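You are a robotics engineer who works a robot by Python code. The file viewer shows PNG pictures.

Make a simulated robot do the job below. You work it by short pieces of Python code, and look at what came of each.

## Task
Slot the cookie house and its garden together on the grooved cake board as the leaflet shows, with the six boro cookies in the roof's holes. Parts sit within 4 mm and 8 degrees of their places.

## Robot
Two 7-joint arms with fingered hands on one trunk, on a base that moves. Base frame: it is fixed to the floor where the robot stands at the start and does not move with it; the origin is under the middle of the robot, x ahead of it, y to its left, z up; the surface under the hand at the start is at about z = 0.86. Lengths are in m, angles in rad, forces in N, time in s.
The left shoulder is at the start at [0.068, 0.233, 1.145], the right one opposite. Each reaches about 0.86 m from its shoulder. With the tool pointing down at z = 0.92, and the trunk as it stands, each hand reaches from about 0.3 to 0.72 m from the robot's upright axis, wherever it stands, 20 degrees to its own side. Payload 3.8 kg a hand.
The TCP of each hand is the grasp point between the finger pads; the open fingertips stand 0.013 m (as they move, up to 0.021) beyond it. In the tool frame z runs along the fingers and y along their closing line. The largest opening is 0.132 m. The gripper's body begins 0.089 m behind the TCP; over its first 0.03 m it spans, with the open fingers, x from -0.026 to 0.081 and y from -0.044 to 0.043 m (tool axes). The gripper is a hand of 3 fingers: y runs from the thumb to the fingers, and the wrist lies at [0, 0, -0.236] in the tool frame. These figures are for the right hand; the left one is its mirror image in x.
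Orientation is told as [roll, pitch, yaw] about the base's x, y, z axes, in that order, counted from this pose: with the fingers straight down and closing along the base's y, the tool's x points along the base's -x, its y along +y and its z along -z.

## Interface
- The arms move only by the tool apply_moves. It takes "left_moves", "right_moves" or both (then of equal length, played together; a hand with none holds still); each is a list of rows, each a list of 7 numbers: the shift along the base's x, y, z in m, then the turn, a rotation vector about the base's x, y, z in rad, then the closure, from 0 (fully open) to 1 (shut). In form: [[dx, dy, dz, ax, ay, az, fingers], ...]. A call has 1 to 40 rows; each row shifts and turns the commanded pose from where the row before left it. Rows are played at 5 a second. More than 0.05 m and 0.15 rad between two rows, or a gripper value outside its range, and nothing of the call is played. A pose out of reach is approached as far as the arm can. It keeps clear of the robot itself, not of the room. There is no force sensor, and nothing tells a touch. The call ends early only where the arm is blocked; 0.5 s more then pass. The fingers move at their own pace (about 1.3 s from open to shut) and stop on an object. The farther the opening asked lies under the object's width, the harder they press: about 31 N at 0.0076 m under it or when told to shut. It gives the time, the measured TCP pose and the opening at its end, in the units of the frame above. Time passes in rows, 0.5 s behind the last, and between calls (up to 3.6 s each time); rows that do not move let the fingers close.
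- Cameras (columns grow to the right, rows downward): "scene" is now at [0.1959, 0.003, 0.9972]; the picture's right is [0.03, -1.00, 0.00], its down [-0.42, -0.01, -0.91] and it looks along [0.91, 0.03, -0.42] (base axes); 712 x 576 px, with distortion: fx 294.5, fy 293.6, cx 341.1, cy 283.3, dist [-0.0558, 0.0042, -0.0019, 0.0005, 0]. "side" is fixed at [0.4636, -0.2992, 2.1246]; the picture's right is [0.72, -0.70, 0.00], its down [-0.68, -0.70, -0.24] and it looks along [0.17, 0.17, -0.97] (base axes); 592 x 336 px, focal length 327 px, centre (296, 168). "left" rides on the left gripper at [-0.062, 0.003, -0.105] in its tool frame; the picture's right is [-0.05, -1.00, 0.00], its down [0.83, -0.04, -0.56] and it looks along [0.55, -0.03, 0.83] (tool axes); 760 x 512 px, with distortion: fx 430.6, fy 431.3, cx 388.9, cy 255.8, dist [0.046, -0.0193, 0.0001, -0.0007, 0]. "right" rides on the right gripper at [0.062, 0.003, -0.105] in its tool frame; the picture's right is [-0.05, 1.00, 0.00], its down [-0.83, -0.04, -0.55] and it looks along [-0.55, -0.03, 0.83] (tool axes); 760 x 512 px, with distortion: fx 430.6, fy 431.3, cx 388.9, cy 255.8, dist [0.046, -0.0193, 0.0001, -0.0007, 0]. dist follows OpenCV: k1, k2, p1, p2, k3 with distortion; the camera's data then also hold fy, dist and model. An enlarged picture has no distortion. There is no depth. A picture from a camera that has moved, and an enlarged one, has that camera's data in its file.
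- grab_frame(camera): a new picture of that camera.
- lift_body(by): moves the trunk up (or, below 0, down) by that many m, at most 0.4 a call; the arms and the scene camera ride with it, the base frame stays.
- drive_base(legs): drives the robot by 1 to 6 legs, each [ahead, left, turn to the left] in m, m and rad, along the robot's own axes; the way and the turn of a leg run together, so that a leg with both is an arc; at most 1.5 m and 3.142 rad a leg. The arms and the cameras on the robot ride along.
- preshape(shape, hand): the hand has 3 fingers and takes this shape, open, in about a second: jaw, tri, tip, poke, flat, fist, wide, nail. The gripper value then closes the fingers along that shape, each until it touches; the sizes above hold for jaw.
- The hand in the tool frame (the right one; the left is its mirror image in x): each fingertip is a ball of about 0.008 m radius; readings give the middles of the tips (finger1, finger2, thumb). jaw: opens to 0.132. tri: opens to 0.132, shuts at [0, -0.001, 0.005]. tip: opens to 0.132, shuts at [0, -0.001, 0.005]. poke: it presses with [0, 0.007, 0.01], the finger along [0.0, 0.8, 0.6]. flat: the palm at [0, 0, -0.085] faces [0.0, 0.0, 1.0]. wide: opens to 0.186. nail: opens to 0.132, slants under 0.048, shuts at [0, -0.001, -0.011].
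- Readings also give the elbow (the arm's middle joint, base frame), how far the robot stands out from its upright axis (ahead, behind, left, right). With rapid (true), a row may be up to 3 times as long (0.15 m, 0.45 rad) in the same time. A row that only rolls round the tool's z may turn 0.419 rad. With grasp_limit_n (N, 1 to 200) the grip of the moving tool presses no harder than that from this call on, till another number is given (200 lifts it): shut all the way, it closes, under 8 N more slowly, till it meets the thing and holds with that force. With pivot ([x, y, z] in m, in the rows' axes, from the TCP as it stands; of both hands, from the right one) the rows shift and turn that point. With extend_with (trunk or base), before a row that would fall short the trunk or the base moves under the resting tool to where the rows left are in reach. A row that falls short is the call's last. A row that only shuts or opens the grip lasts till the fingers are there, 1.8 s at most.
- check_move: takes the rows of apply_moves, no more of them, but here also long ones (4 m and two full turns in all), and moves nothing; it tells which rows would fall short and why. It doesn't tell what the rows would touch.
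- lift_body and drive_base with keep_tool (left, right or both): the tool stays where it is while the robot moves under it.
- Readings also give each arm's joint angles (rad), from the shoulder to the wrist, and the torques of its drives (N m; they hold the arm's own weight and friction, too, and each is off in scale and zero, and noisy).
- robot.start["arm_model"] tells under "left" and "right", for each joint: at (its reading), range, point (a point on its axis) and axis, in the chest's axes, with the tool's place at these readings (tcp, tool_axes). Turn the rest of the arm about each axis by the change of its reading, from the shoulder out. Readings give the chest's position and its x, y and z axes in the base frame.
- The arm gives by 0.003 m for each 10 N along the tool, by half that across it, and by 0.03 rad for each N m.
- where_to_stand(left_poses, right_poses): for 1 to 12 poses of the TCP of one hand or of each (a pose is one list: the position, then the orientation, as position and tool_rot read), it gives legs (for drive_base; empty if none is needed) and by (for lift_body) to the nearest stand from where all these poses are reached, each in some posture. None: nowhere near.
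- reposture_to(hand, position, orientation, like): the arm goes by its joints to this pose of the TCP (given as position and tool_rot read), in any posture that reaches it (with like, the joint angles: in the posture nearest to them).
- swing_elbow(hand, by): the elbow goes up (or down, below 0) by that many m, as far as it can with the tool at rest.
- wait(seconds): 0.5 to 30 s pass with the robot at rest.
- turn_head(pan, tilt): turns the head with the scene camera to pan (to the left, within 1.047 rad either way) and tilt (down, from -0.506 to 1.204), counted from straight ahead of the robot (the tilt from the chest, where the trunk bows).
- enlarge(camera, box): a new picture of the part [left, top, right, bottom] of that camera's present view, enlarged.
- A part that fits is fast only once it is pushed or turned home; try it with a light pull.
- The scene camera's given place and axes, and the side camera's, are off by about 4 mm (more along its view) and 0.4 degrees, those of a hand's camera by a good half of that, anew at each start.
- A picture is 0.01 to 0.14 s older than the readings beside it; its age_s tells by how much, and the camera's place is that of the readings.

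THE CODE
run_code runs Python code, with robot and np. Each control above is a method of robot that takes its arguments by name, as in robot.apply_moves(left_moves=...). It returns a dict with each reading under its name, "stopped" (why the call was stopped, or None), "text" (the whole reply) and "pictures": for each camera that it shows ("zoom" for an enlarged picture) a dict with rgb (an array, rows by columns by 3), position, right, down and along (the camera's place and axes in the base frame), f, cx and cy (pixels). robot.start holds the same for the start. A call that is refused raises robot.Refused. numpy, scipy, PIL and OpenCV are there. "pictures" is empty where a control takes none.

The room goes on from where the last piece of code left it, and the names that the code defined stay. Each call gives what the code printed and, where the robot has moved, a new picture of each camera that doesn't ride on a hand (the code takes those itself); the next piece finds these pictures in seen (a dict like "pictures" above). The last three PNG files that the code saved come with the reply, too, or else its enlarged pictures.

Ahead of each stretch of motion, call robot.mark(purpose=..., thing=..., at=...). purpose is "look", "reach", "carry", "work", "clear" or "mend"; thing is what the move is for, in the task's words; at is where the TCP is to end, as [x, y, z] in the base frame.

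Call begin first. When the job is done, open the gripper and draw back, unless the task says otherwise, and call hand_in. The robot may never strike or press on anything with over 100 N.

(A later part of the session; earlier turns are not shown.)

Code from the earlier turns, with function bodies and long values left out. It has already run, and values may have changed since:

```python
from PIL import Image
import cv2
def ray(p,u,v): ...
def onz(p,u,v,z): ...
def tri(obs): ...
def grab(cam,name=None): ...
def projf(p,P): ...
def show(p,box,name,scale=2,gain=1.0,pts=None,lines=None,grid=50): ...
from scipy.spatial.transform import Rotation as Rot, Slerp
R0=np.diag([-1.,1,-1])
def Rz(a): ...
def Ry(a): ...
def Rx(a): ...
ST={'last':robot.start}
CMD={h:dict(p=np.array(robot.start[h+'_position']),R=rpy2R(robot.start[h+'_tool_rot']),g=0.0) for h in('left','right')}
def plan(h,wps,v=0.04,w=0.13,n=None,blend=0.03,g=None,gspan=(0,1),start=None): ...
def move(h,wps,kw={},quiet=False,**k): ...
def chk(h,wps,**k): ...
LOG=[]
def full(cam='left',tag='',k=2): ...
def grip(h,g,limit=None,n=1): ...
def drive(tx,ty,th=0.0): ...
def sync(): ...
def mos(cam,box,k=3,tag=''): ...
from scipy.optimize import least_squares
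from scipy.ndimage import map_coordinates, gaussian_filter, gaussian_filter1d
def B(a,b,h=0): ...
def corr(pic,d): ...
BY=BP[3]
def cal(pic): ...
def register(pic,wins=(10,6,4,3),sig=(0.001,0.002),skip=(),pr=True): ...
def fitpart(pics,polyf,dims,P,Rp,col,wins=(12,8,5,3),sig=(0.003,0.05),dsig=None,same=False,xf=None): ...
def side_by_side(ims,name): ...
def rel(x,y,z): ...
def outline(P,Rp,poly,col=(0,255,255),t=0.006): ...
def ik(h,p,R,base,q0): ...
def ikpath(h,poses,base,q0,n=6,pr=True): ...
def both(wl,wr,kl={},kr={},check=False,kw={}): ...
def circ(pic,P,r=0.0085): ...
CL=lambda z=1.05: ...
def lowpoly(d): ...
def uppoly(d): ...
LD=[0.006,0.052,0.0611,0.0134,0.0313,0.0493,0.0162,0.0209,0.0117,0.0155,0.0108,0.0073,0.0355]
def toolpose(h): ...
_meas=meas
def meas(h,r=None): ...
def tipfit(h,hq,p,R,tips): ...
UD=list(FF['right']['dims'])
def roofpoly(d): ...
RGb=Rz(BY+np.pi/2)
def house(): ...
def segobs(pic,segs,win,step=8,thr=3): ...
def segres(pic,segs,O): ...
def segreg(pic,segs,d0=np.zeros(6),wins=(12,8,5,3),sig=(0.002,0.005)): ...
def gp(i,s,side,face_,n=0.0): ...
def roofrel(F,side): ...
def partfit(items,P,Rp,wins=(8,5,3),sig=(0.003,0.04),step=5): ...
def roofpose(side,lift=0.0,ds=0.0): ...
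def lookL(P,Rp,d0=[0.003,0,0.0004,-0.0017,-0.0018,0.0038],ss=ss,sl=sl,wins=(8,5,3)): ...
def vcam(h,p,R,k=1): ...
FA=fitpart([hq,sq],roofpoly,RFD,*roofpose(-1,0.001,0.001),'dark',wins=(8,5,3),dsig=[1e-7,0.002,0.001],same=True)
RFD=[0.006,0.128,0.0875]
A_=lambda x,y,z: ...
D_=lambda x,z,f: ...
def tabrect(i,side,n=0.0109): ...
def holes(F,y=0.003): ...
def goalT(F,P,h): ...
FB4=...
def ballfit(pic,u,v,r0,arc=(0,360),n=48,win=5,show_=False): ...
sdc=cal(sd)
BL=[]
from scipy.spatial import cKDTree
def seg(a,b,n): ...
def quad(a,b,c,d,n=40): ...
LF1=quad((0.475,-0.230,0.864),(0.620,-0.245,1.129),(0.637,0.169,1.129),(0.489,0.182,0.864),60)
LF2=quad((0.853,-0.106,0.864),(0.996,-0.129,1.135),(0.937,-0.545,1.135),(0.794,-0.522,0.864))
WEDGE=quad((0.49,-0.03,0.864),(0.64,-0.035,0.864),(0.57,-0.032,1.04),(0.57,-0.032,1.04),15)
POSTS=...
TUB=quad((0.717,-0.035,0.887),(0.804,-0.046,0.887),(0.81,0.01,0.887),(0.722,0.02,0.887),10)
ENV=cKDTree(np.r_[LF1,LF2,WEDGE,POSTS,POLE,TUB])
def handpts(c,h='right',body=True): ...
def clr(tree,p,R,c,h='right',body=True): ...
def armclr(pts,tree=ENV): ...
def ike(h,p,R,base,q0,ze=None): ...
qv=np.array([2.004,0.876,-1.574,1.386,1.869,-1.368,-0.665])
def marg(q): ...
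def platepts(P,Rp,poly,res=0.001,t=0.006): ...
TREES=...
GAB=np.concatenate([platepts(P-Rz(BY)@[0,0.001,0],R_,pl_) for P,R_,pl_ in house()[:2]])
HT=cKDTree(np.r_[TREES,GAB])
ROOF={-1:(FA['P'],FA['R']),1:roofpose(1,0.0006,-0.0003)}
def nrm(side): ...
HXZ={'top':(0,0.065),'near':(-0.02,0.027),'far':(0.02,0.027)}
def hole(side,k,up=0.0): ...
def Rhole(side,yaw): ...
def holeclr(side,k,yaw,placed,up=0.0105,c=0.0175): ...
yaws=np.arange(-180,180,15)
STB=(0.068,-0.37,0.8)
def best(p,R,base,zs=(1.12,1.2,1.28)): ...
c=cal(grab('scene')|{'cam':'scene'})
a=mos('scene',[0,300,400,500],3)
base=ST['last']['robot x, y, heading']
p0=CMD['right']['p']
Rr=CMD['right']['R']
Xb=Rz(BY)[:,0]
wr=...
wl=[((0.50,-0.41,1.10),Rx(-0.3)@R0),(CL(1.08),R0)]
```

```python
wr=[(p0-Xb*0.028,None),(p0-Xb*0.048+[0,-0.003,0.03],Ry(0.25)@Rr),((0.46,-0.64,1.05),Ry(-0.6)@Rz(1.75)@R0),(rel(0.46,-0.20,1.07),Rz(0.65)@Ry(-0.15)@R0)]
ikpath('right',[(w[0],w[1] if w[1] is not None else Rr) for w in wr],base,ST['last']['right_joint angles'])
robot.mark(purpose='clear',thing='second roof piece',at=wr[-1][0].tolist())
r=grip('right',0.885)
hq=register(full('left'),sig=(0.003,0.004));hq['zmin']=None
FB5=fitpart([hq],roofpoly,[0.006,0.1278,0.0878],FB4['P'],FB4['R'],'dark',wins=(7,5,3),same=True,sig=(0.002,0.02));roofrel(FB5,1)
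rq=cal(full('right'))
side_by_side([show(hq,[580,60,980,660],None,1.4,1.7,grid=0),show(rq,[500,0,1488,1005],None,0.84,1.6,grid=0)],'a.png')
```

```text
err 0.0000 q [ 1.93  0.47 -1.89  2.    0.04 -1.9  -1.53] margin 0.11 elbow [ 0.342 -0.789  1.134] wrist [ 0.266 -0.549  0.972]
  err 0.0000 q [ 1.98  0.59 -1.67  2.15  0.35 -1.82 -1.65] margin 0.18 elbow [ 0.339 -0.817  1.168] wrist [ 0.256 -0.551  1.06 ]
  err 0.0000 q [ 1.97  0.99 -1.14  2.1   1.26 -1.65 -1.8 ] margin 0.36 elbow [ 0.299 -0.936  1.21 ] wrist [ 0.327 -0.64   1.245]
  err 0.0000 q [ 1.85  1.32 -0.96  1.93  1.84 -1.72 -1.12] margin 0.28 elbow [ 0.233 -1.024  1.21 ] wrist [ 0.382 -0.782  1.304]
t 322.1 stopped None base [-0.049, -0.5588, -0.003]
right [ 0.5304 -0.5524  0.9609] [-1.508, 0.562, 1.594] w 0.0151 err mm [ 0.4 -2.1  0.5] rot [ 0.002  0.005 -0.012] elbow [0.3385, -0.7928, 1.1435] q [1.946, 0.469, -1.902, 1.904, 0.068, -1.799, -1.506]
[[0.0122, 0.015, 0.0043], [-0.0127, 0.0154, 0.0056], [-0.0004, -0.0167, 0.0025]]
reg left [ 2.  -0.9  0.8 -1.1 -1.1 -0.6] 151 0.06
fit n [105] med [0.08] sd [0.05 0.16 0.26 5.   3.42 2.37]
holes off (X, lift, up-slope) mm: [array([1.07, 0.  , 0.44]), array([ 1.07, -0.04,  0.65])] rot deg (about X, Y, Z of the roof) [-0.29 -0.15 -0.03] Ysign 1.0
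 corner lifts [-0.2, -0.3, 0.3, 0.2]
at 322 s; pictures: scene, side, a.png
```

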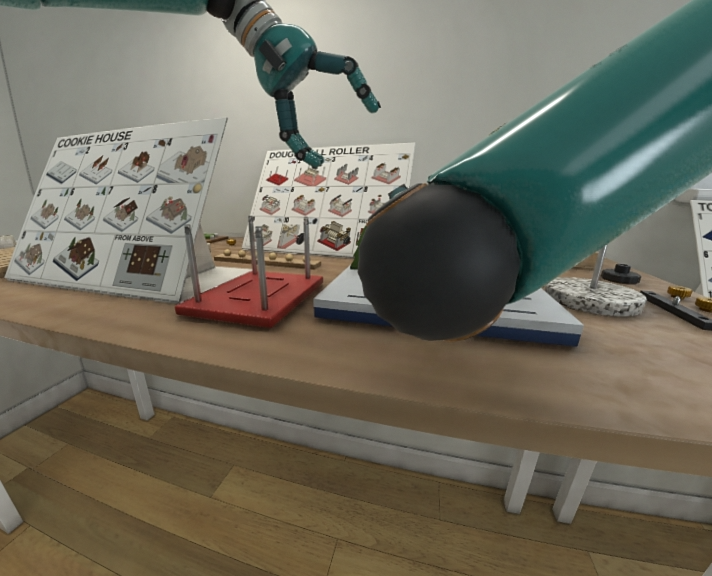

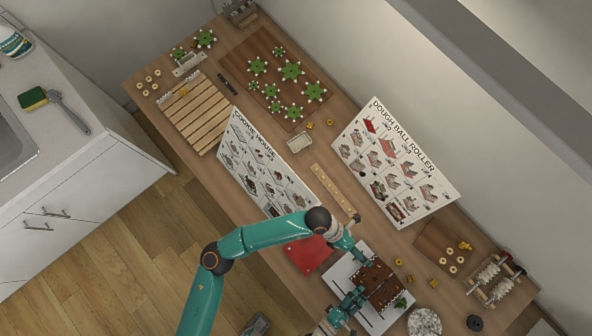

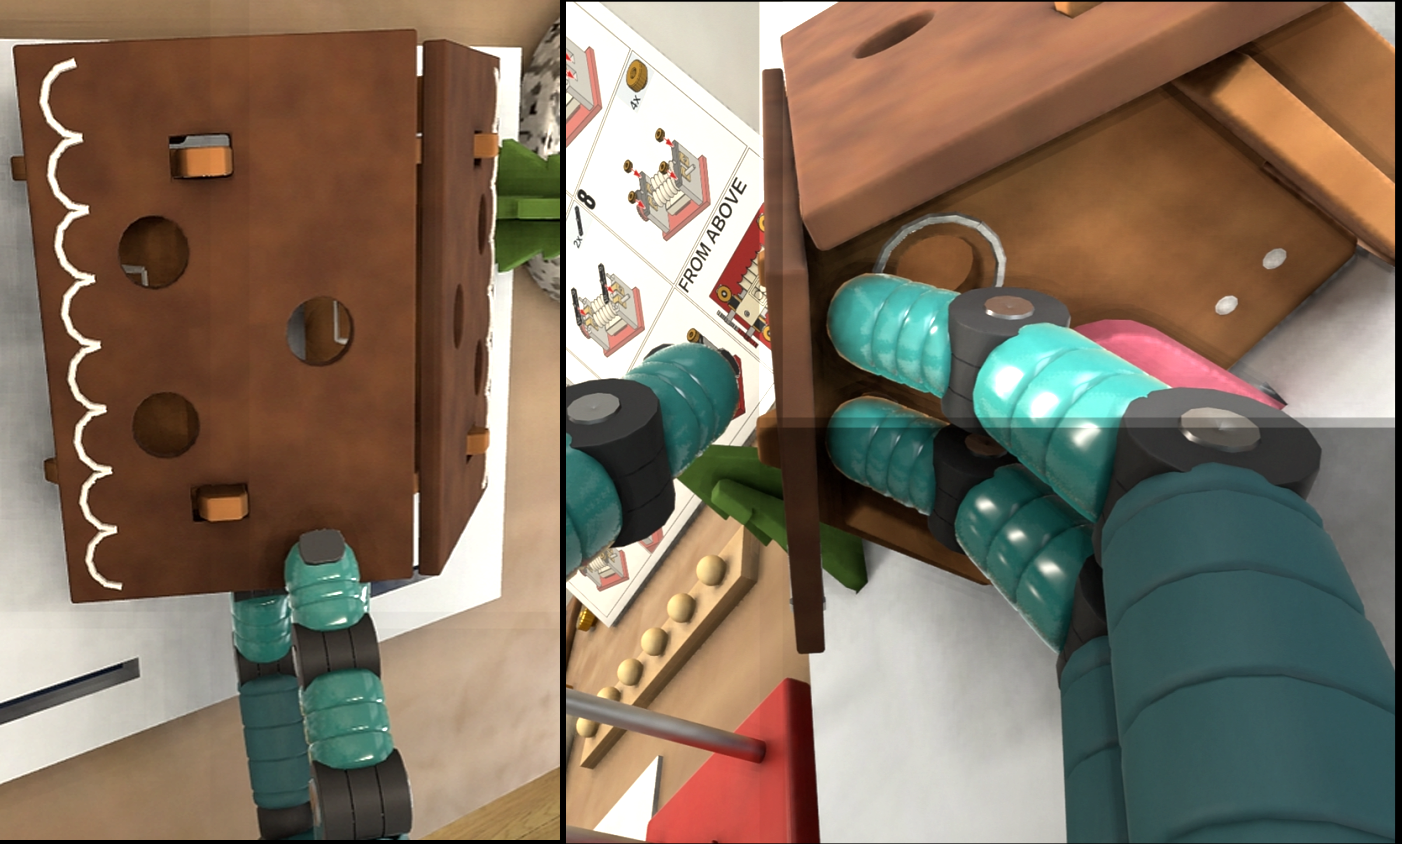

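```python
ROOF[1]=(FB5['P'],FB5['R'])
wl=[((0.52,-0.40,1.11),Rx(-0.3)@R0),(CL(1.08),R0)]
rows_r,er=plan('right',wr,v=0.02,w=0.11,blend=0.006,g=0.80,gspan=(0.5,1));print(len(rows_r),np.round(rows_r[:5],4))
r=both(wl,wr,dict(v=0.02,g=0.8),dict(v=0.02,w=0.11,blend=0.006,g=0.80,gspan=(0.5,1)))
sq=register(mos('scene',[305,140,590,352],5),sig=(0.002,0.002))
show(sq,[200,380,1200,880],'a.png',scale=1.3,gain=1.4,lines=outline(*ROOF[1],roofpoly(RFD))+outline(*ROOF[-1],roofpoly(RFD)),grid=100)
```

```text
24 [[-0.0049  0.0003  0.      0.      0.      0.      0.885 ]
 [-0.0148  0.0009  0.      0.      0.      0.      0.885 ]
 [-0.0133  0.      0.0076  0.      0.0636 -0.      0.885 ]
 [-0.0087 -0.0008  0.0131 -0.      0.1088  0.      0.885 ]
 [-0.0071 -0.0042  0.0117  0.0132  0.1045 -0.009   0.885 ]]
t 327.2 stopped None base [-0.049, -0.5588, -0.003]
left [ 0.3424 -0.3815  1.0793] [-0.003, -0.005, -0.004] w 0.0257 err mm [ 0.9 -1.5 -0.7] rot [-0.003 -0.005 -0.004] elbow [0.2253, -0.1122, 1.2669] q [2.192, 1.351, -1.279, 2.066, -1.079, 1.689, -0.326]
right [ 0.4118 -0.7615  1.0715] [0.008, -0.143, 0.643] w 0.0253 err mm [ 1.4 -1.3  1.5] rot [ 0.002  0.01  -0.006] elbow [0.2293, -1.029, 1.2246] q [1.962, 1.339, -1.087, 1.922, 1.88, -1.672, -1.131]
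reg scene [ 0.2  0.1  0.   0.4 -0.1  0. ] 240 0.06
at 327 s; pictures: scene, side, a.png
```

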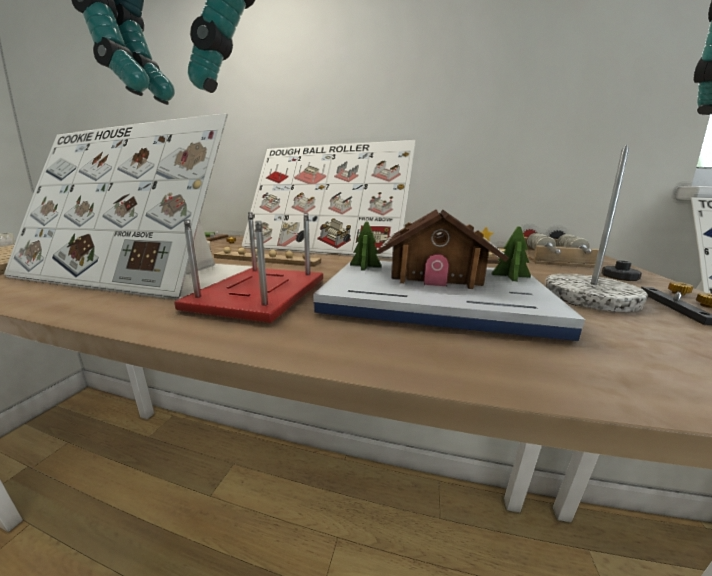

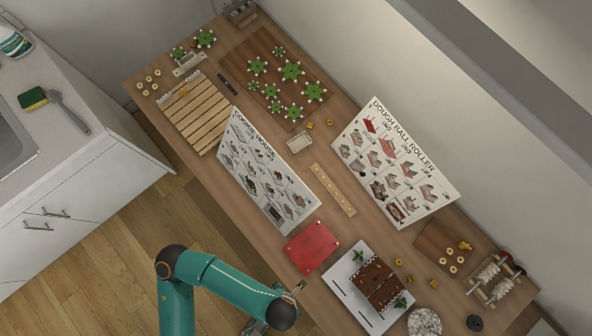

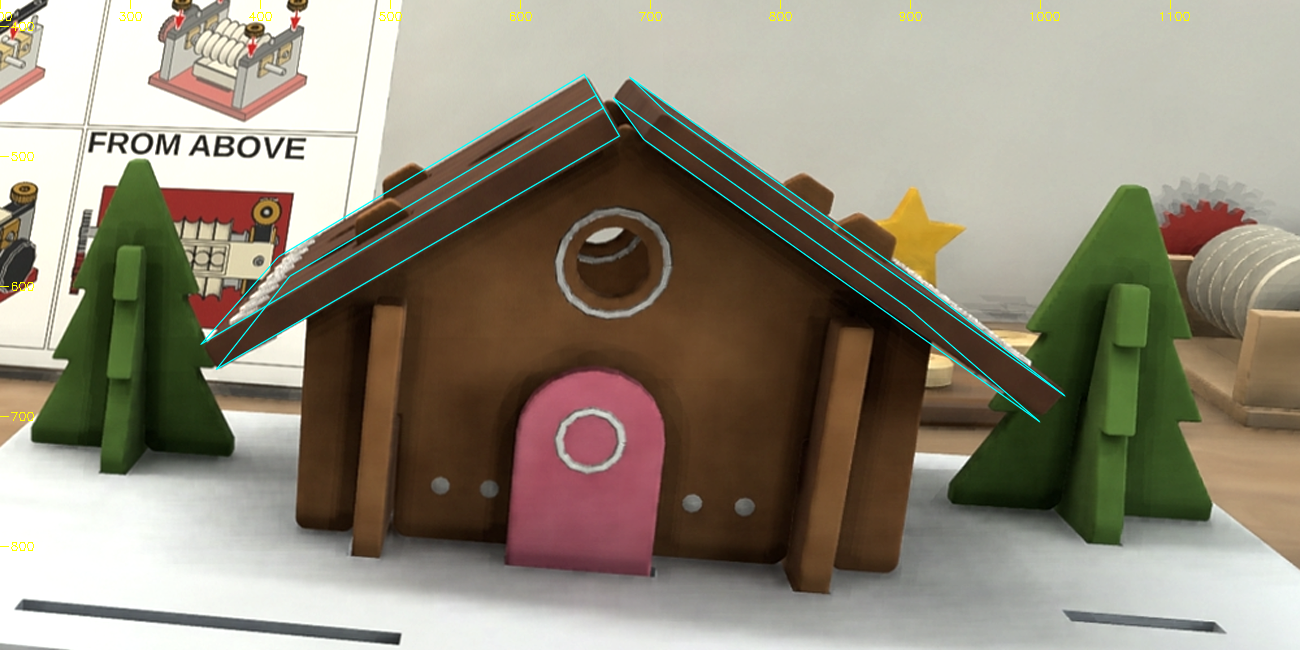

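```python
sdr=register(mos('side',[318,232,420,328],6),sig=(0.002,0.002))
def hcirc(side,k,r=0.008):
    P,R_=ROOF[side];return (np.array([hole(side,k)+r*(np.cos(t)*R_[:,0]+np.sin(t)*R_[:,2]) for t in np.linspace(0,2*np.pi,30)]),(0,255,255))
def allholes(): return [hcirc(s,k) for s in(-1,1) for k in HXZ]
uv=projf(sdr,hole(1,'top'))[0]
show(sdr,[uv[0]-150,uv[1]-170,uv[0]+230,uv[1]+200],'a.png',3,1.7,lines=allholes()+outline(*ROOF[1],roofpoly(RFD))[1:]+outline(*ROOF[-1],roofpoly(RFD))[:1],grid=0)
for STA in((0.08,-0.34,0.3),(0.08,-0.32,0.25),(0.08,-0.30,0.3)):
    print(STA)
    for i,y in((5,45),(4,-38),(3,0)):
        for th in(0,0.1):
            R=Rx(th*0.6)@Ry(-th*0.8)@Rz(np.radians(y))@R0
            print('  ball',i,th,[(round(o[0],2),o[2][3].round(2),round(armclr(o[3]),3)) for o in best(BL[i]-R[:,2]*0.011,R,STA,(1.15,1.22))],round(clr(ENV,BL[i]-R[:,2]*0.011,R,0.021),3))
    for k,y in(('far',45),('near',-38),('top',0)):
        R=Rhole(-1,np.radians(y));print('  hole',k,[(round(o[0],2),round(armclr(o[3]),3)) for o in best(hole(-1,k,0.015),R,STA)],round(clr(ENV,hole(-1,k,0.015),R,0.018),3))
```

```text
reg side [0.2 0.5 0.4 0.3 0.4 0.6] 212 0.27
(0.08, -0.34, 0.3)
  ball 5 0 [(np.float64(0.53), np.float64(1.22), np.float64(0.098)), (np.float64(0.61), np.float64(1.22), np.float64(0.098))] 0.07
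  ball 5 0.1 [(np.float64(0.62), np.float64(1.37), np.float64(0.097)), (np.float64(0.68), np.float64(1.37), np.float64(0.097))] 0.059
  ball 4 0 [(np.float64(0.53), np.float64(1.08), np.float64(0.076)), (np.float64(0.52), np.float64(1.07), np.float64(0.074))] 0.072
  ball 4 0.1 [(np.float64(0.62), np.float64(1.24), np.float64(0.07)), (np.float64(0.63), np.float64(1.24), np.float64(0.07))] 0.059
  ball 3 0 [(np.float64(0.54), np.float64(0.89), np.float64(0.052)), (np.float64(0.31), np.float64(0.88), np.float64(0.044))] 0.06
  ball 3 0.1 [(np.float64(0.63), np.float64(1.09), np.float64(0.05)), (np.float64(0.54), np.float64(1.09), np.float64(0.047))] 0.047
  hole far [(np.float64(0.0), np.float64(0.048)), (np.float64(0.31), np.float64(0.048)), (np.float64(0.04), np.float64(0.048))] 0.022
  hole near [(np.float64(0.11), np.float64(0.064)), (np.float64(0.38), np.float64(0.064)), (np.float64(0.15), np.float64(0.064))] 0.041
  hole top [(np.float64(0.0), np.float64(0.082)), (np.float64(0.45), np.float64(0.082)), (np.float64(0.17), np.float64(0.082))] 0.062
(0.08, -0.32, 0.25)
  ball 5 0 [(np.float64(0.53), np.float64(1.19), np.float64(0.098)), (np.float64(0.6), np.float64(1.19), np.float64(0.098))] 0.07
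  ball 5 0.1 [(np.float64(0.62), np.float64(1.34), np.float64(0.097)), (np.float64(0.67), np.float64(1.34), np.float64(0.097))] 0.059
  ball 4 0 [(np.float64(0.53), np.float64(1.05), np.float64(0.075)), (np.float64(0.5), np.float64(1.05), np.float64(0.072))] 0.072
  ball 4 0.1 [(np.float64(0.63), np.float64(1.22), np.float64(0.07)), (np.float64(0.62), np.float64(1.22), np.float64(0.07))] 0.059
  ball 3 0 [(np.float64(0.54), np.float64(0.86), np.float64(0.049)), (np.float64(0.27), np.float64(0.86), np.float64(0.041))] 0.06
  ball 3 0.1 [(np.float64(0.63), np.float64(1.07), np.float64(0.05)), (np.float64(0.53), np.float64(1.07), np.float64(0.046))] 0.047
  hole far [(np.float64(0.0), np.float64(0.048)), (np.float64(0.0), np.float64(0.048)), (np.float64(0.0), np.float64(0.048))] 0.022
  hole near [(np.float64(0.0), np.float64(0.064)), (np.float64(0.44), np.float64(0.064)), (np.float64(0.1), np.float64(0.064))] 0.041
  hole top [(np.float64(0.0), np.float64(0.082)), (np.float64(0.21), np.float64(0.082)), (np.float64(0.12), np.float64(0.082))] 0.062
(0.08, -0.3, 0.3)
  ball 5 0 [(np.float64(0.53), np.float64(1.31), np.float64(0.098)), (np.float64(0.64), np.float64(1.31), np.float64(0.098))] 0.07
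  ball 5 0.1 [(np.float64(0.62), np.float64(1.44), np.float64(0.097)), (np.float64(0.69), np.float64(1.44), np.float64(0.097))] 0.059
  ball 4 0 [(np.float64(0.53), np.float64(1.19), np.float64(0.076)), (np.float64(0.59), np.float64(1.19), np.float64(0.074))] 0.072
  ball 4 0.1 [(np.float64(0.62), np.float64(1.34), np.float64(0.07)), (np.float64(0.66), np.float64(1.34), np.float64(0.07))] 0.059
  ball 3 0 [(np.float64(0.53), np.float64(1.05), np.float64(0.053)), (np.float64(0.49), np.float64(1.04), np.float64(0.048))] 0.06
  ball 3 0.1 [(np.float64(0.62), np.float64(1.22), np.float64(0.05)), (np.float64(0.61), np.float64(1.21), np.float64(0.048))] 0.047
  hole far [(np.float64(0.0), np.float64(0.048)), (np.float64(0.36), np.float64(0.048)), (np.float64(0.0), np.float64(0.048))] 0.022
  hole near [(np.float64(0.16), np.float64(0.064)), (np.float64(0.36), np.float64(0.064)), (np.float64(0.11), np.float64(0.064))] 0.041
  hole top [(np.float64(0.0), np.float64(0.082)), (np.float64(0.42), np.float64(0.082)), (np.float64(0.13), np.float64(0.082))] 0.062
at 327 s; pictures: a.png
```

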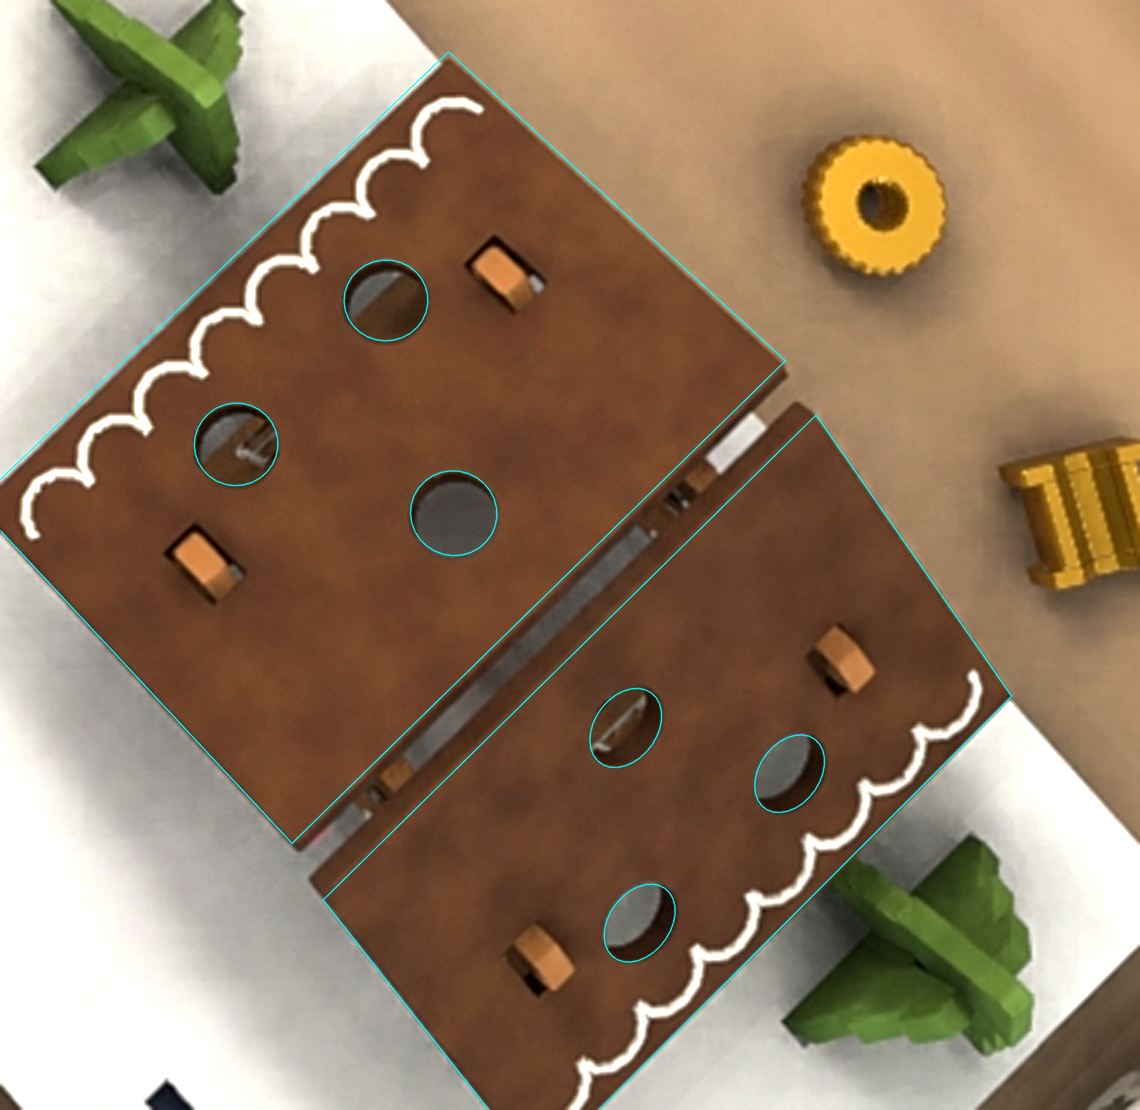

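```python
old=[q for q in LOG if q['cam']=='scene' and abs(q['state']['time_s']-308.0)<0.3 and 'd' in q][0];oq=corr(old,old['d']);p,R=_meas('left',old['state']);p=p+nrm(-1)*0.003
H=handpts(0.0085,'left');ls=sum([circ(oq,p+R@x[:3],x[3]) for x in H[[0,6,13,20,21,44,50,57,64,65,66,67,68,69,72]]],[])+[(np.array([p+R@[0,0,0.02],p+R@[0,0,-0.25]]),(255,0,0))]
show(oq,[0,0,1000,600],'a.png',1.3,1.3,lines=ls,grid=100)
s2=cal(mos('scene',[590,130,660,300],6));show(s2,[0,0,*s2['rgb'].shape[1::-1]],'b.png',0.7,1.1,grid=50)
s3=cal(mos('side',[400,296,460,336],6));show(s3,[0,0,*s3['rgb'].shape[1::-1]],'c.png',2,1.1,grid=50)
```

```text
at 327 s; pictures: a.png, b.png, c.png
```

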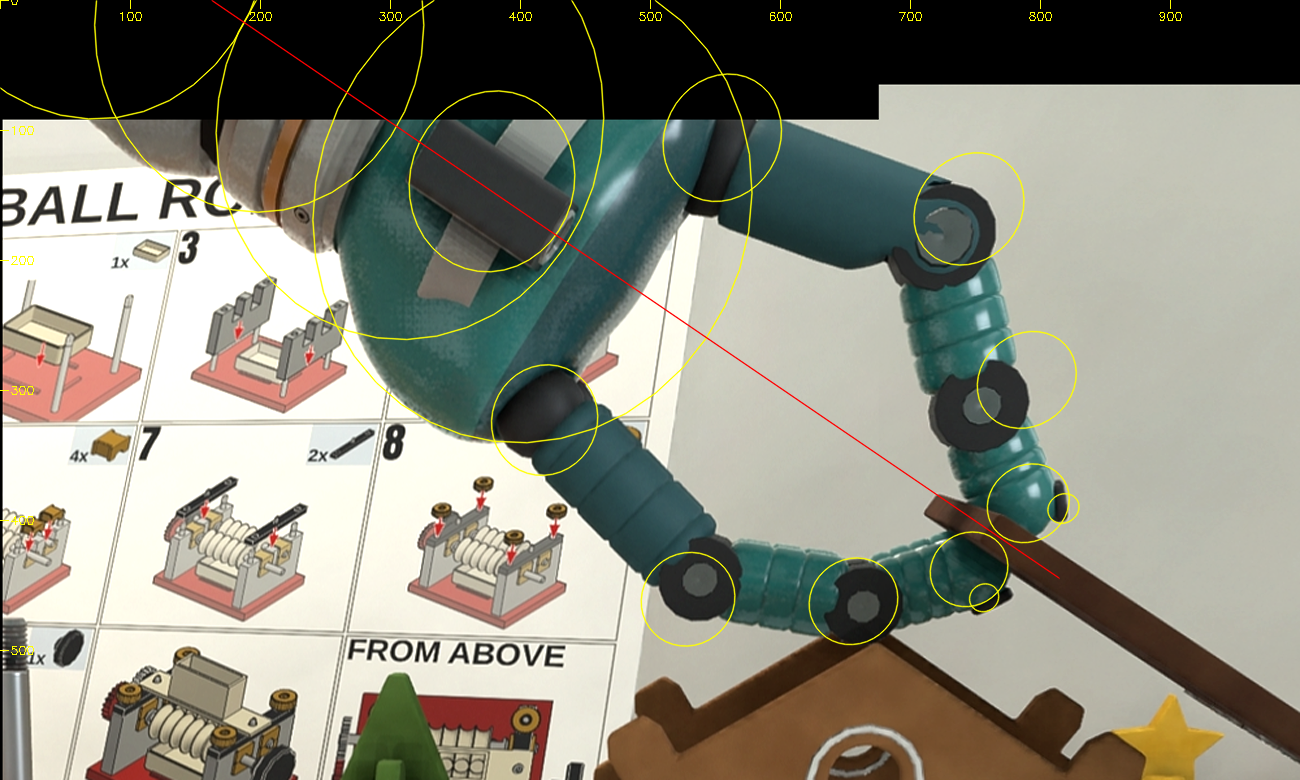

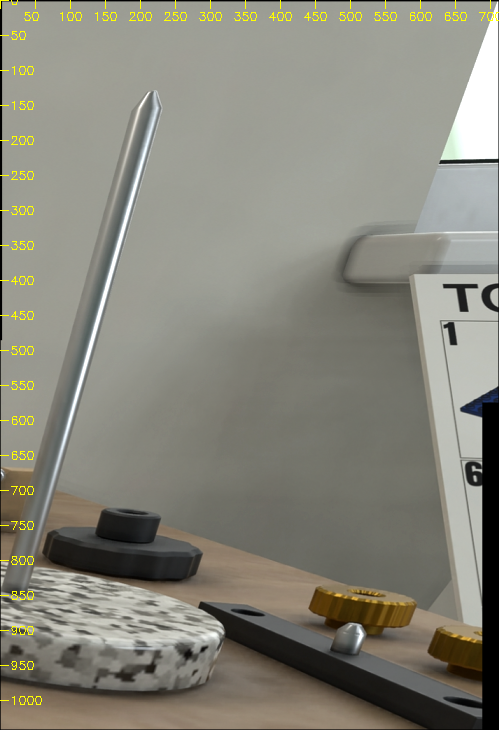

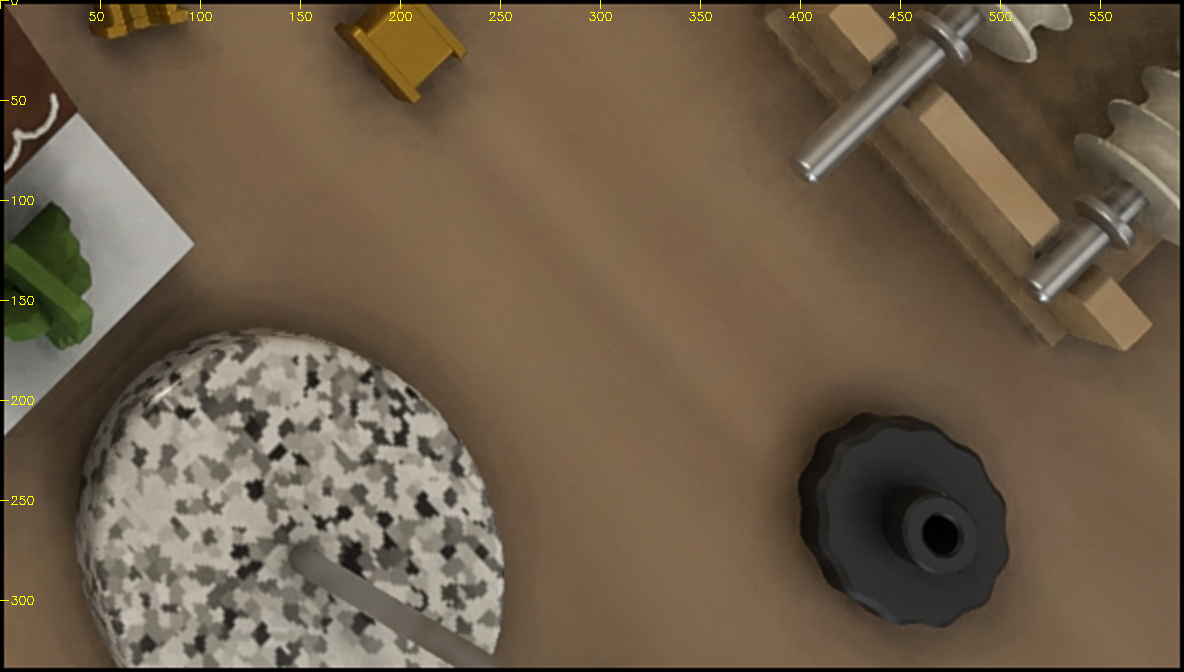

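```python
Xp,er=tri([(s3,151,279),(s2,22,838)]);d=ray(s2,218,131);o=s2['position'];t=((Xp-o)[:2]@d[:2])/(d[:2]@d[:2]);print(Xp,er,o+d*t)
robot.mark(purpose='reach',thing='boro cookie',at=(BL[5]+[0,0,0.011]).tolist())
r=drive(0.078,-0.335,0.3);sync();print(CMD,r['stands out'])
```

```text
[ 0.6065 -0.8029  0.8841] [0.0005, 0.0005] [ 0.6063 -0.8033  1.0665]
t 330.0 stopped None base [0.0744, -0.3371, 0.301]
left [ 0.3947 -0.0476  1.0803] [-0.002, -0.004, 0.3] w 0.0257 err mm [1.2 2.  0.3] rot [-0.001 -0.004 -0.004] elbow [0.1997, 0.176, 1.2641] q [2.192, 1.351, -1.281, 2.066, -1.079, 1.689, -0.326]
right [ 0.5767 -0.39    1.0731] [0.006, -0.142, 0.952] w 0.0253 err mm [3.7 1.7 3.1] rot [-0.003  0.009 -0.001] elbow [0.4802, -0.6983, 1.2266] q [1.962, 1.339, -1.086, 1.922, 1.881, -1.672, -1.133]
{'left': {'p': array([ 0.3957, -0.0464,  1.0804]), 'R': array([[-0.9541, -0.2993, -0.    ],
       [-0.2993,  0.9541,  0.    ],
       [ 0.    ,  0.    , -1.    ]]), 'g': 0.8}, 'right': {'p': array([ 0.5752, -0.3897,  1.0707]), 'R': array([[-0.5719, -0.8157,  0.0864],
       [-0.8066,  0.5784,  0.1219],
       [-0.1494,  0.    , -0.9888]]), 'g': 0.8}} [0.507, 0.28, 0.518, 0.528]
at 330 s; pictures: scene, side
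```

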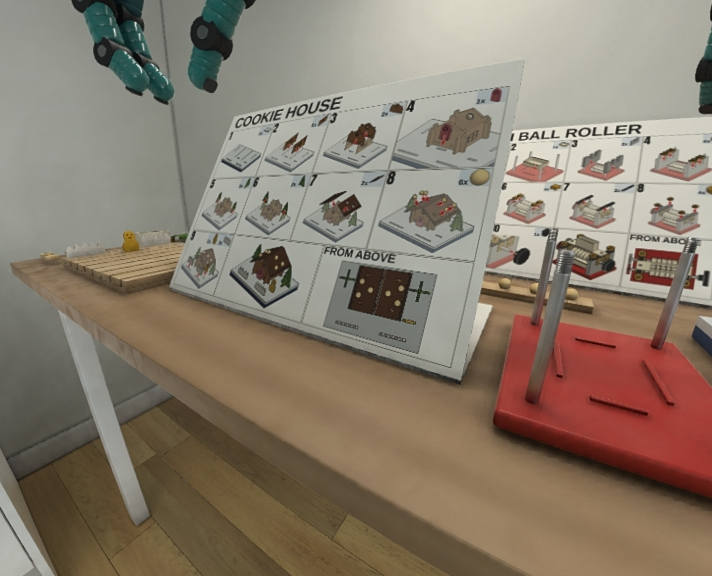

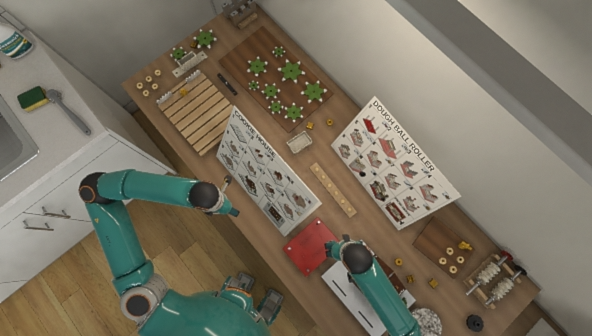

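```python
POLE=seg((0.606,-0.803,0.87),(0.606,-0.803,1.07),25);ENV=cKDTree(np.r_[LF1,LF2,WEDGE,POSTS,POLE,TUB])
TB=np.array([0,0.0024,0.011])
def pathclr(h,wps,c=0.021,**k):
    rows,end=plan(h,wps,**k);p,R=CMD[h]['p'].copy(),CMD[h]['R'].copy();o=[];q=np.array(ST['last'][h+'_joint angles']);base=ST['last']['robot x, y, heading'];oa=[];m=[]
    for r_ in rows:
        p=p+r_[:3];R=Rot.from_rotvec(r_[3:6]).as_matrix()@R;o.append(clr(ENV,p,R,c,h));q,e,er,pts=ik(h,p,R,base,q);oa.append(armclr(pts));m.append(marg(q))
    print(len(rows),'rows; hand clr %.3f arm clr %.3f margin %.2f'%(min(o),min(oa),min(m)),q.round(2),pts[3].round(3))
Rb=Rz(np.radians(48))@R0;pg=BL[5]-Rb@TB
wr=[((0.66,-0.355,1.03),None),(pg+[-0.005,0,0.06],Rb),(pg+[0,0,0.022],None)]
pathclr('right',wr,v=0.03);_=chk('right',wr,v=0.03)
r=move('right',wr,v=0.03)
rq=cal(full('right'));p,R=meas('right');tips=np.array(r['right_fingertips'])
show(rq,[400,150,1150,750],'a.png',scale=1.6,gain=1.1,lines=sum([circ(rq,p+R@t,0.008) for t in tips],[])+circ(rq,BL[5])+circ(rq,BL[4]))
```

```text
10 rows; hand clr 0.056 arm clr 0.102 margin 0.35 [ 1.78  0.88 -1.26  1.19  1.6  -1.58 -1.41] [ 0.53  -0.573  1.145]
10 every row is in reach
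right fingertips at the last pose, as now bent (base frame): [[0.693, -0.335, 0.907], [0.709, -0.317, 0.906], [0.733, -0.355, 0.908]]
t 332.3 stopped None base [0.0745, -0.3369, 0.301]
right [ 0.7172 -0.3389  0.9124] [0.013, 0.006, 0.834] w 0.0253 err mm [0.6 0.  1.4] rot [ 0.004  0.014 -0.004] elbow [0.5331, -0.5728, 1.1443] q [1.792, 0.876, -1.262, 1.178, 1.613, -1.583, -1.414]
at 332 s; pictures: scene, side, a.png
```

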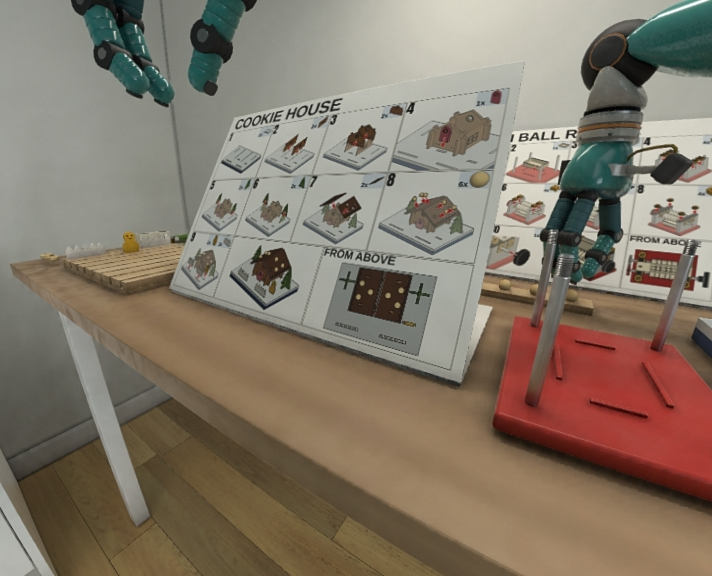

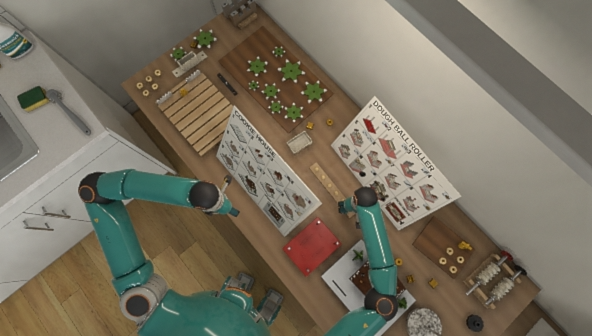

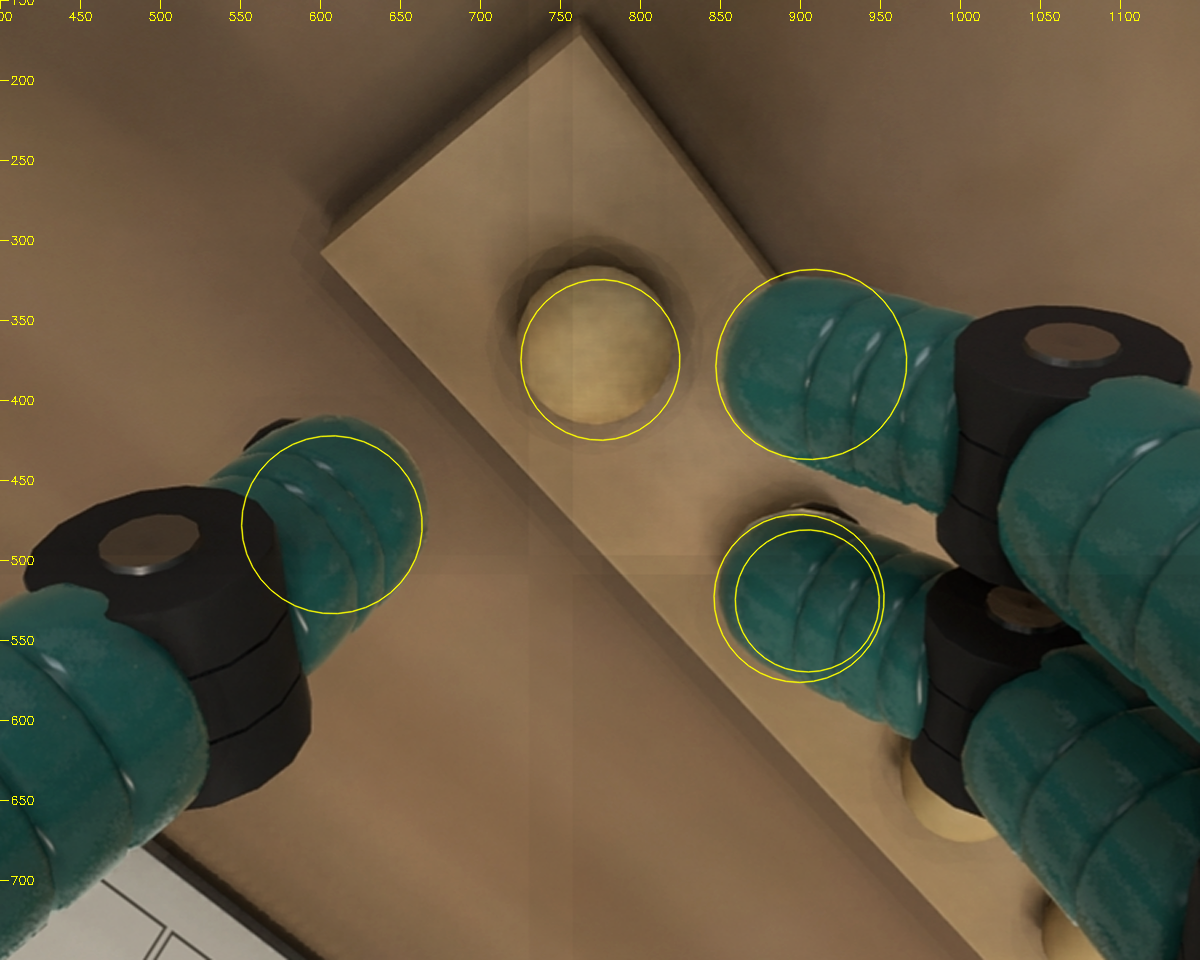

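```python
DB=0.0168
def ballpos(pic,X0,arc=(0,360),win=14):
    uv=projf(pic,X0)[0];r0=DB/2*pic['f']/np.linalg.norm(X0-pic['position']);im=gaussian_filter(pic['rgb'].astype(np.float32),(0.8,0.8,0));X=np.array(X0,float);o=pic['position']
    for w in(win,7,4,2.5):
        c=projf(pic,X)[0];C=projf(pic,circ(pic,X,DB/2)[0][0]);E=[]
        for t in np.radians(np.linspace(arc[0],arc[1],72,endpoint=False)):
            d=np.array([np.cos(t),-np.sin(t)]);r=((C-c)@d).max();off=np.arange(r-w-1.5,r+w+1.51,0.25);xy=c+off[:,None]*d
            pr=np.stack([map_coordinates(im[...,q],[xy[:,1],xy[:,0]],order=1) for q in range(3)],1);L=np.log(pr+8)
            dg=gaussian_filter1d(L,2.5,axis=0,order=1);g=np.abs(dg.mean(1))+3*np.maximum(0,-(dg[:,1]-dg[:,2]));q=g[6:-6].argmax()+6
            pin,pout=pr[max(q-10,0)],pr[min(q+10,len(pr)-1)]
            if pin[0]<pin[1]*1.03 or pout[0]<pout[1]*0.98 or pin[0]<pin[2]*1.35: continue
            E.append(xy[q])
        E=np.array(E);D=ray(pic,E[:,0],E[:,1])
        s=least_squares(lambda x:np.r_[(np.linalg.norm(np.cross(D,x-o),axis=1)-DB/2)*6000/max(0.5,w/5),(x-X0)/0.01],X,loss='cauchy',x_scale=0.001);X=s.x
    pic['E']=E;return X,len(E),float(np.median(abs(s.fun[:-3]))*0.5)
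def drawE(pic,box,scale,gain,lines):
    im=show(pic,box,None,scale,gain,lines=lines,grid=0)
    for e_ in pic.get('E',[]): cv2.circle(im,tuple((((e_-[int(box[0]),int(box[1])]+.5)*scale-.5)*16).round().astype(int).tolist()),20,(255,0,0),-1,cv2.LINE_AA,4)
    return im
X,n,e=ballpos(rq,BL[5]+[0,0,0]);tf=tipfit('right',rq,p,R,tips);print('ball',X,n,e,'in tool',R.T@(X-p)*1000,'tips',tf*1000)
T=[p+R@[x,*t] for x,t in zip((0.012,-0.012,0),tf)]
a=drawE(rq,[520,280,1000,620],2,1.4,circ(rq,X,DB/2)+sum([circ(rq,t,r_) for t,r_ in zip(T,(.008,.008,.0085))],[]))
sc=cal(mos('scene',[530,230,620,320],6));b=show(sc,[0,0,*sc['rgb'].shape[1::-1]],None,1.2,1.4,lines=circ(sc,X,DB/2)+sum([circ(sc,t,r_) for t,r_ in zip(T,(.008,.008,.0085))],[]),grid=0)
side_by_side([a,b],'a.png')
```

```text
ball [ 0.7146 -0.3384  0.8762] 72 0.14128638222991527 in tool [ 1.8363  2.8672 34.9215] tips [[ 21.7338   5.4134]
 [ 21.8058   6.2243]
 [-21.3687   5.3549]]
at 332 s; pictures: a.png
```

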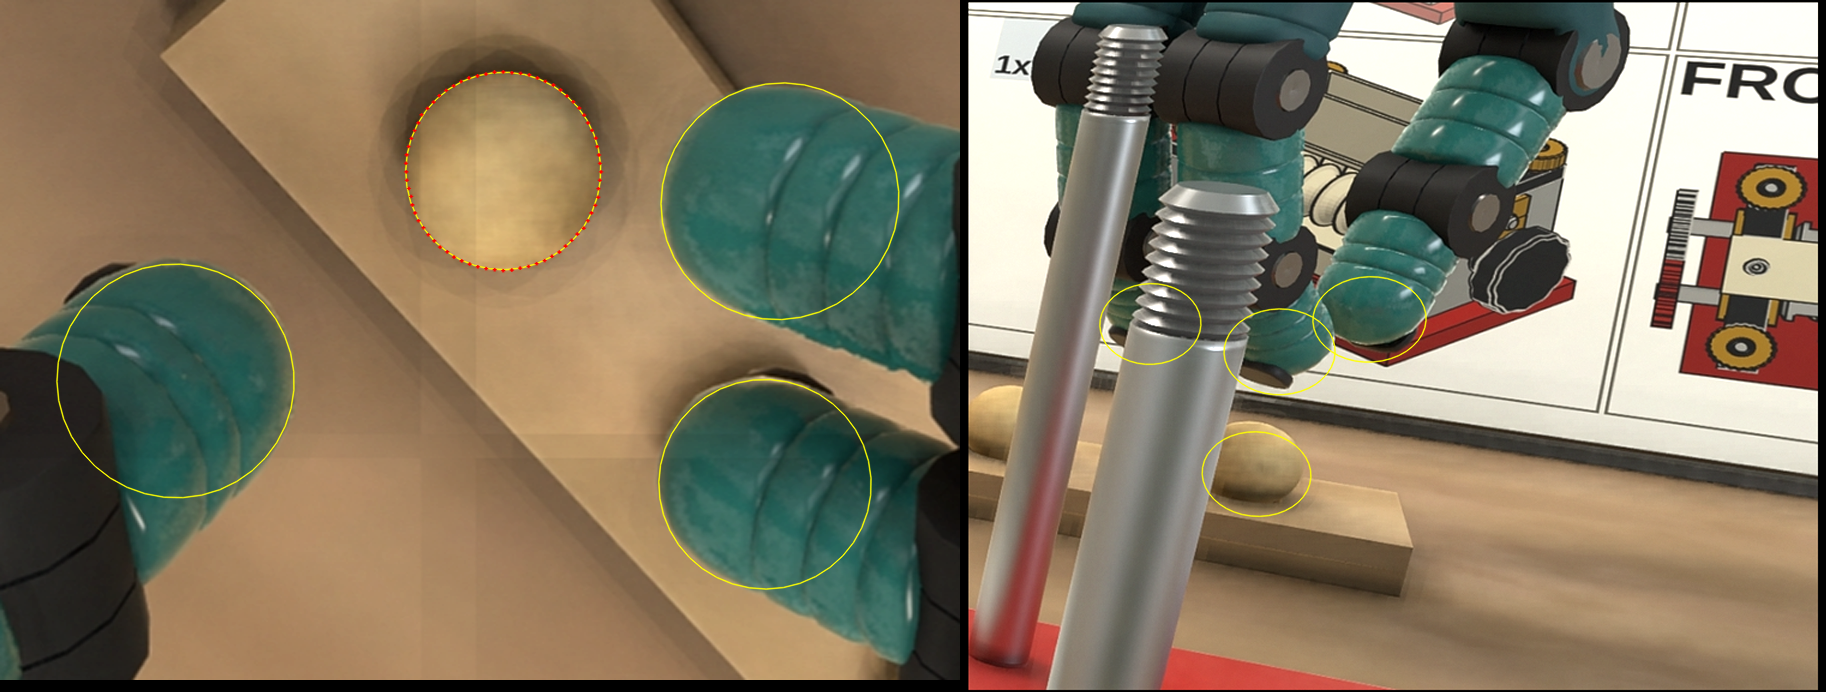

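```python
TB=np.array([0,0.003,0.0112])
d=X-(p+R@TB);print(d*1000)
r=move('right',[(CMD['right']['p']+d*[1,1,0.3],None),(CMD['right']['p']+d,None)],v=0.01,blend=0.003)
def ballintool(guess,show_=True,arc=(0,360),win=10,tipsfit=False):
    rq=cal(mos('right',[250,120,570,340],3));p,R=meas('right');X,n,e=ballpos(rq,p+R@np.array(guess),arc=arc,win=win);t=R.T@(X-p);print('ball in tool',(t*1000).round(1),n,round(e,2),'world',X)
    uv=projf(rq,p+R@[0,0,0.012])[0];im=drawE(rq,[max(0,uv[0]-330),max(0,uv[1]-260),uv[0]+330,uv[1]+230],1.2,1.4,circ(rq,X,DB/2));return X,p,R,im
X,p,R,a=ballintool(TB);Image.fromarray(a).save('a.png')
```

```text
[ -1.4231  -1.3821 -23.71  ]
t 333.6 stopped None base [0.0745, -0.3369, 0.301]
right [ 0.7156 -0.3401  0.8874] [0.013, 0.006, 0.834] w 0.0253 err mm [0.4 0.2 0.1] rot [ 0.004  0.014 -0.004] elbow [0.5319, -0.5756, 1.1371] q [1.772, 0.881, -1.299, 1.199, 1.616, -1.529, -1.403]
ball in tool [-0.6  2.6 11.3] 72 0.14 world [ 0.7136 -0.3384  0.876 ]
at 334 s; pictures: scene, side, a.png
```

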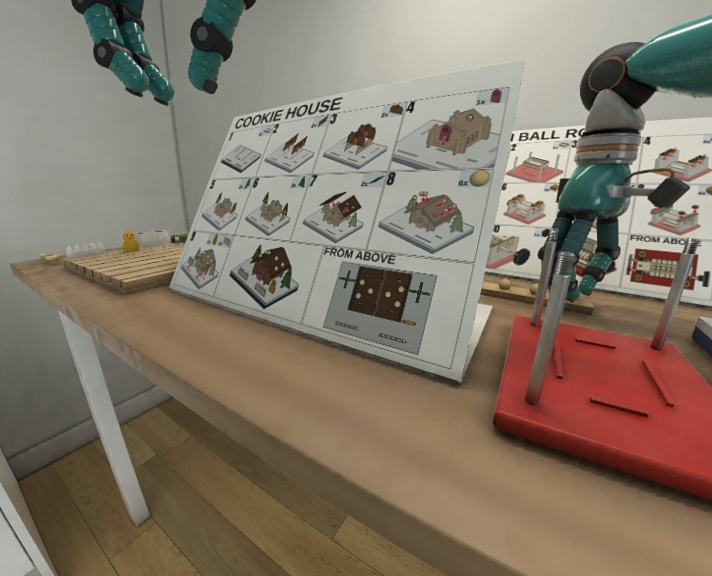

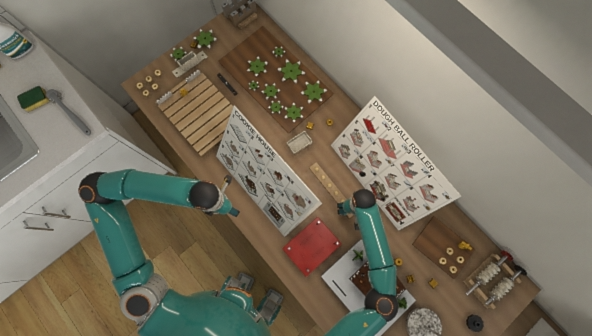

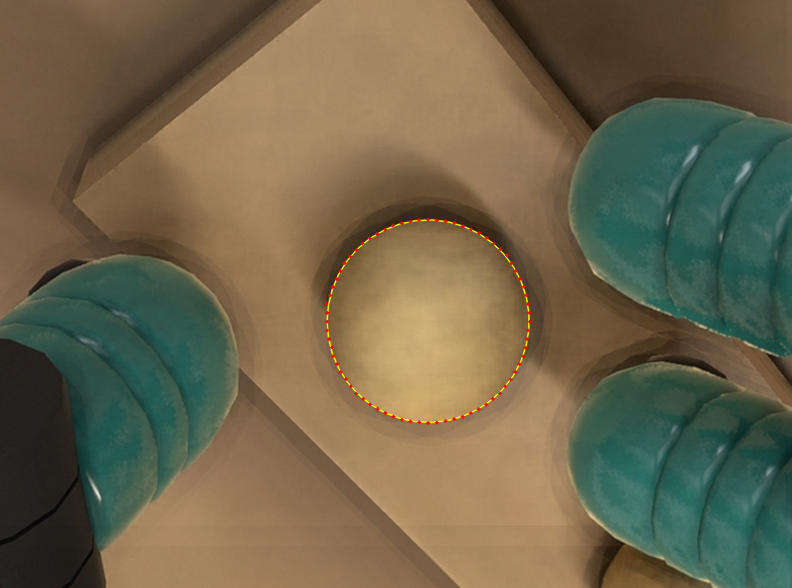

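```python
r=grip('right',1.0,4)
X,p,R,a=ballintool(TB);Image.fromarray(a).save('a.png')
```

```text
t 334.9 stopped None base [0.0745, -0.3369, 0.301]
right [ 0.7155 -0.3401  0.8877] [0.013, 0.006, 0.834] w 0.0031 err mm [0.3 0.2 0.4] rot [ 0.004  0.014 -0.004] elbow [0.5319, -0.5756, 1.1371] q [1.772, 0.881, -1.299, 1.201, 1.616, -1.529, -1.403]
[[0.0128, 0.0064, 0.0053], [-0.0118, 0.0115, 0.0057], [-0.0002, -0.0126, 0.0039]]
ball in tool [-0.5  2.1 11. ] 31 0.17 world [ 0.7139 -0.3388  0.8767]
at 335 s; pictures: scene, side, a.png
```

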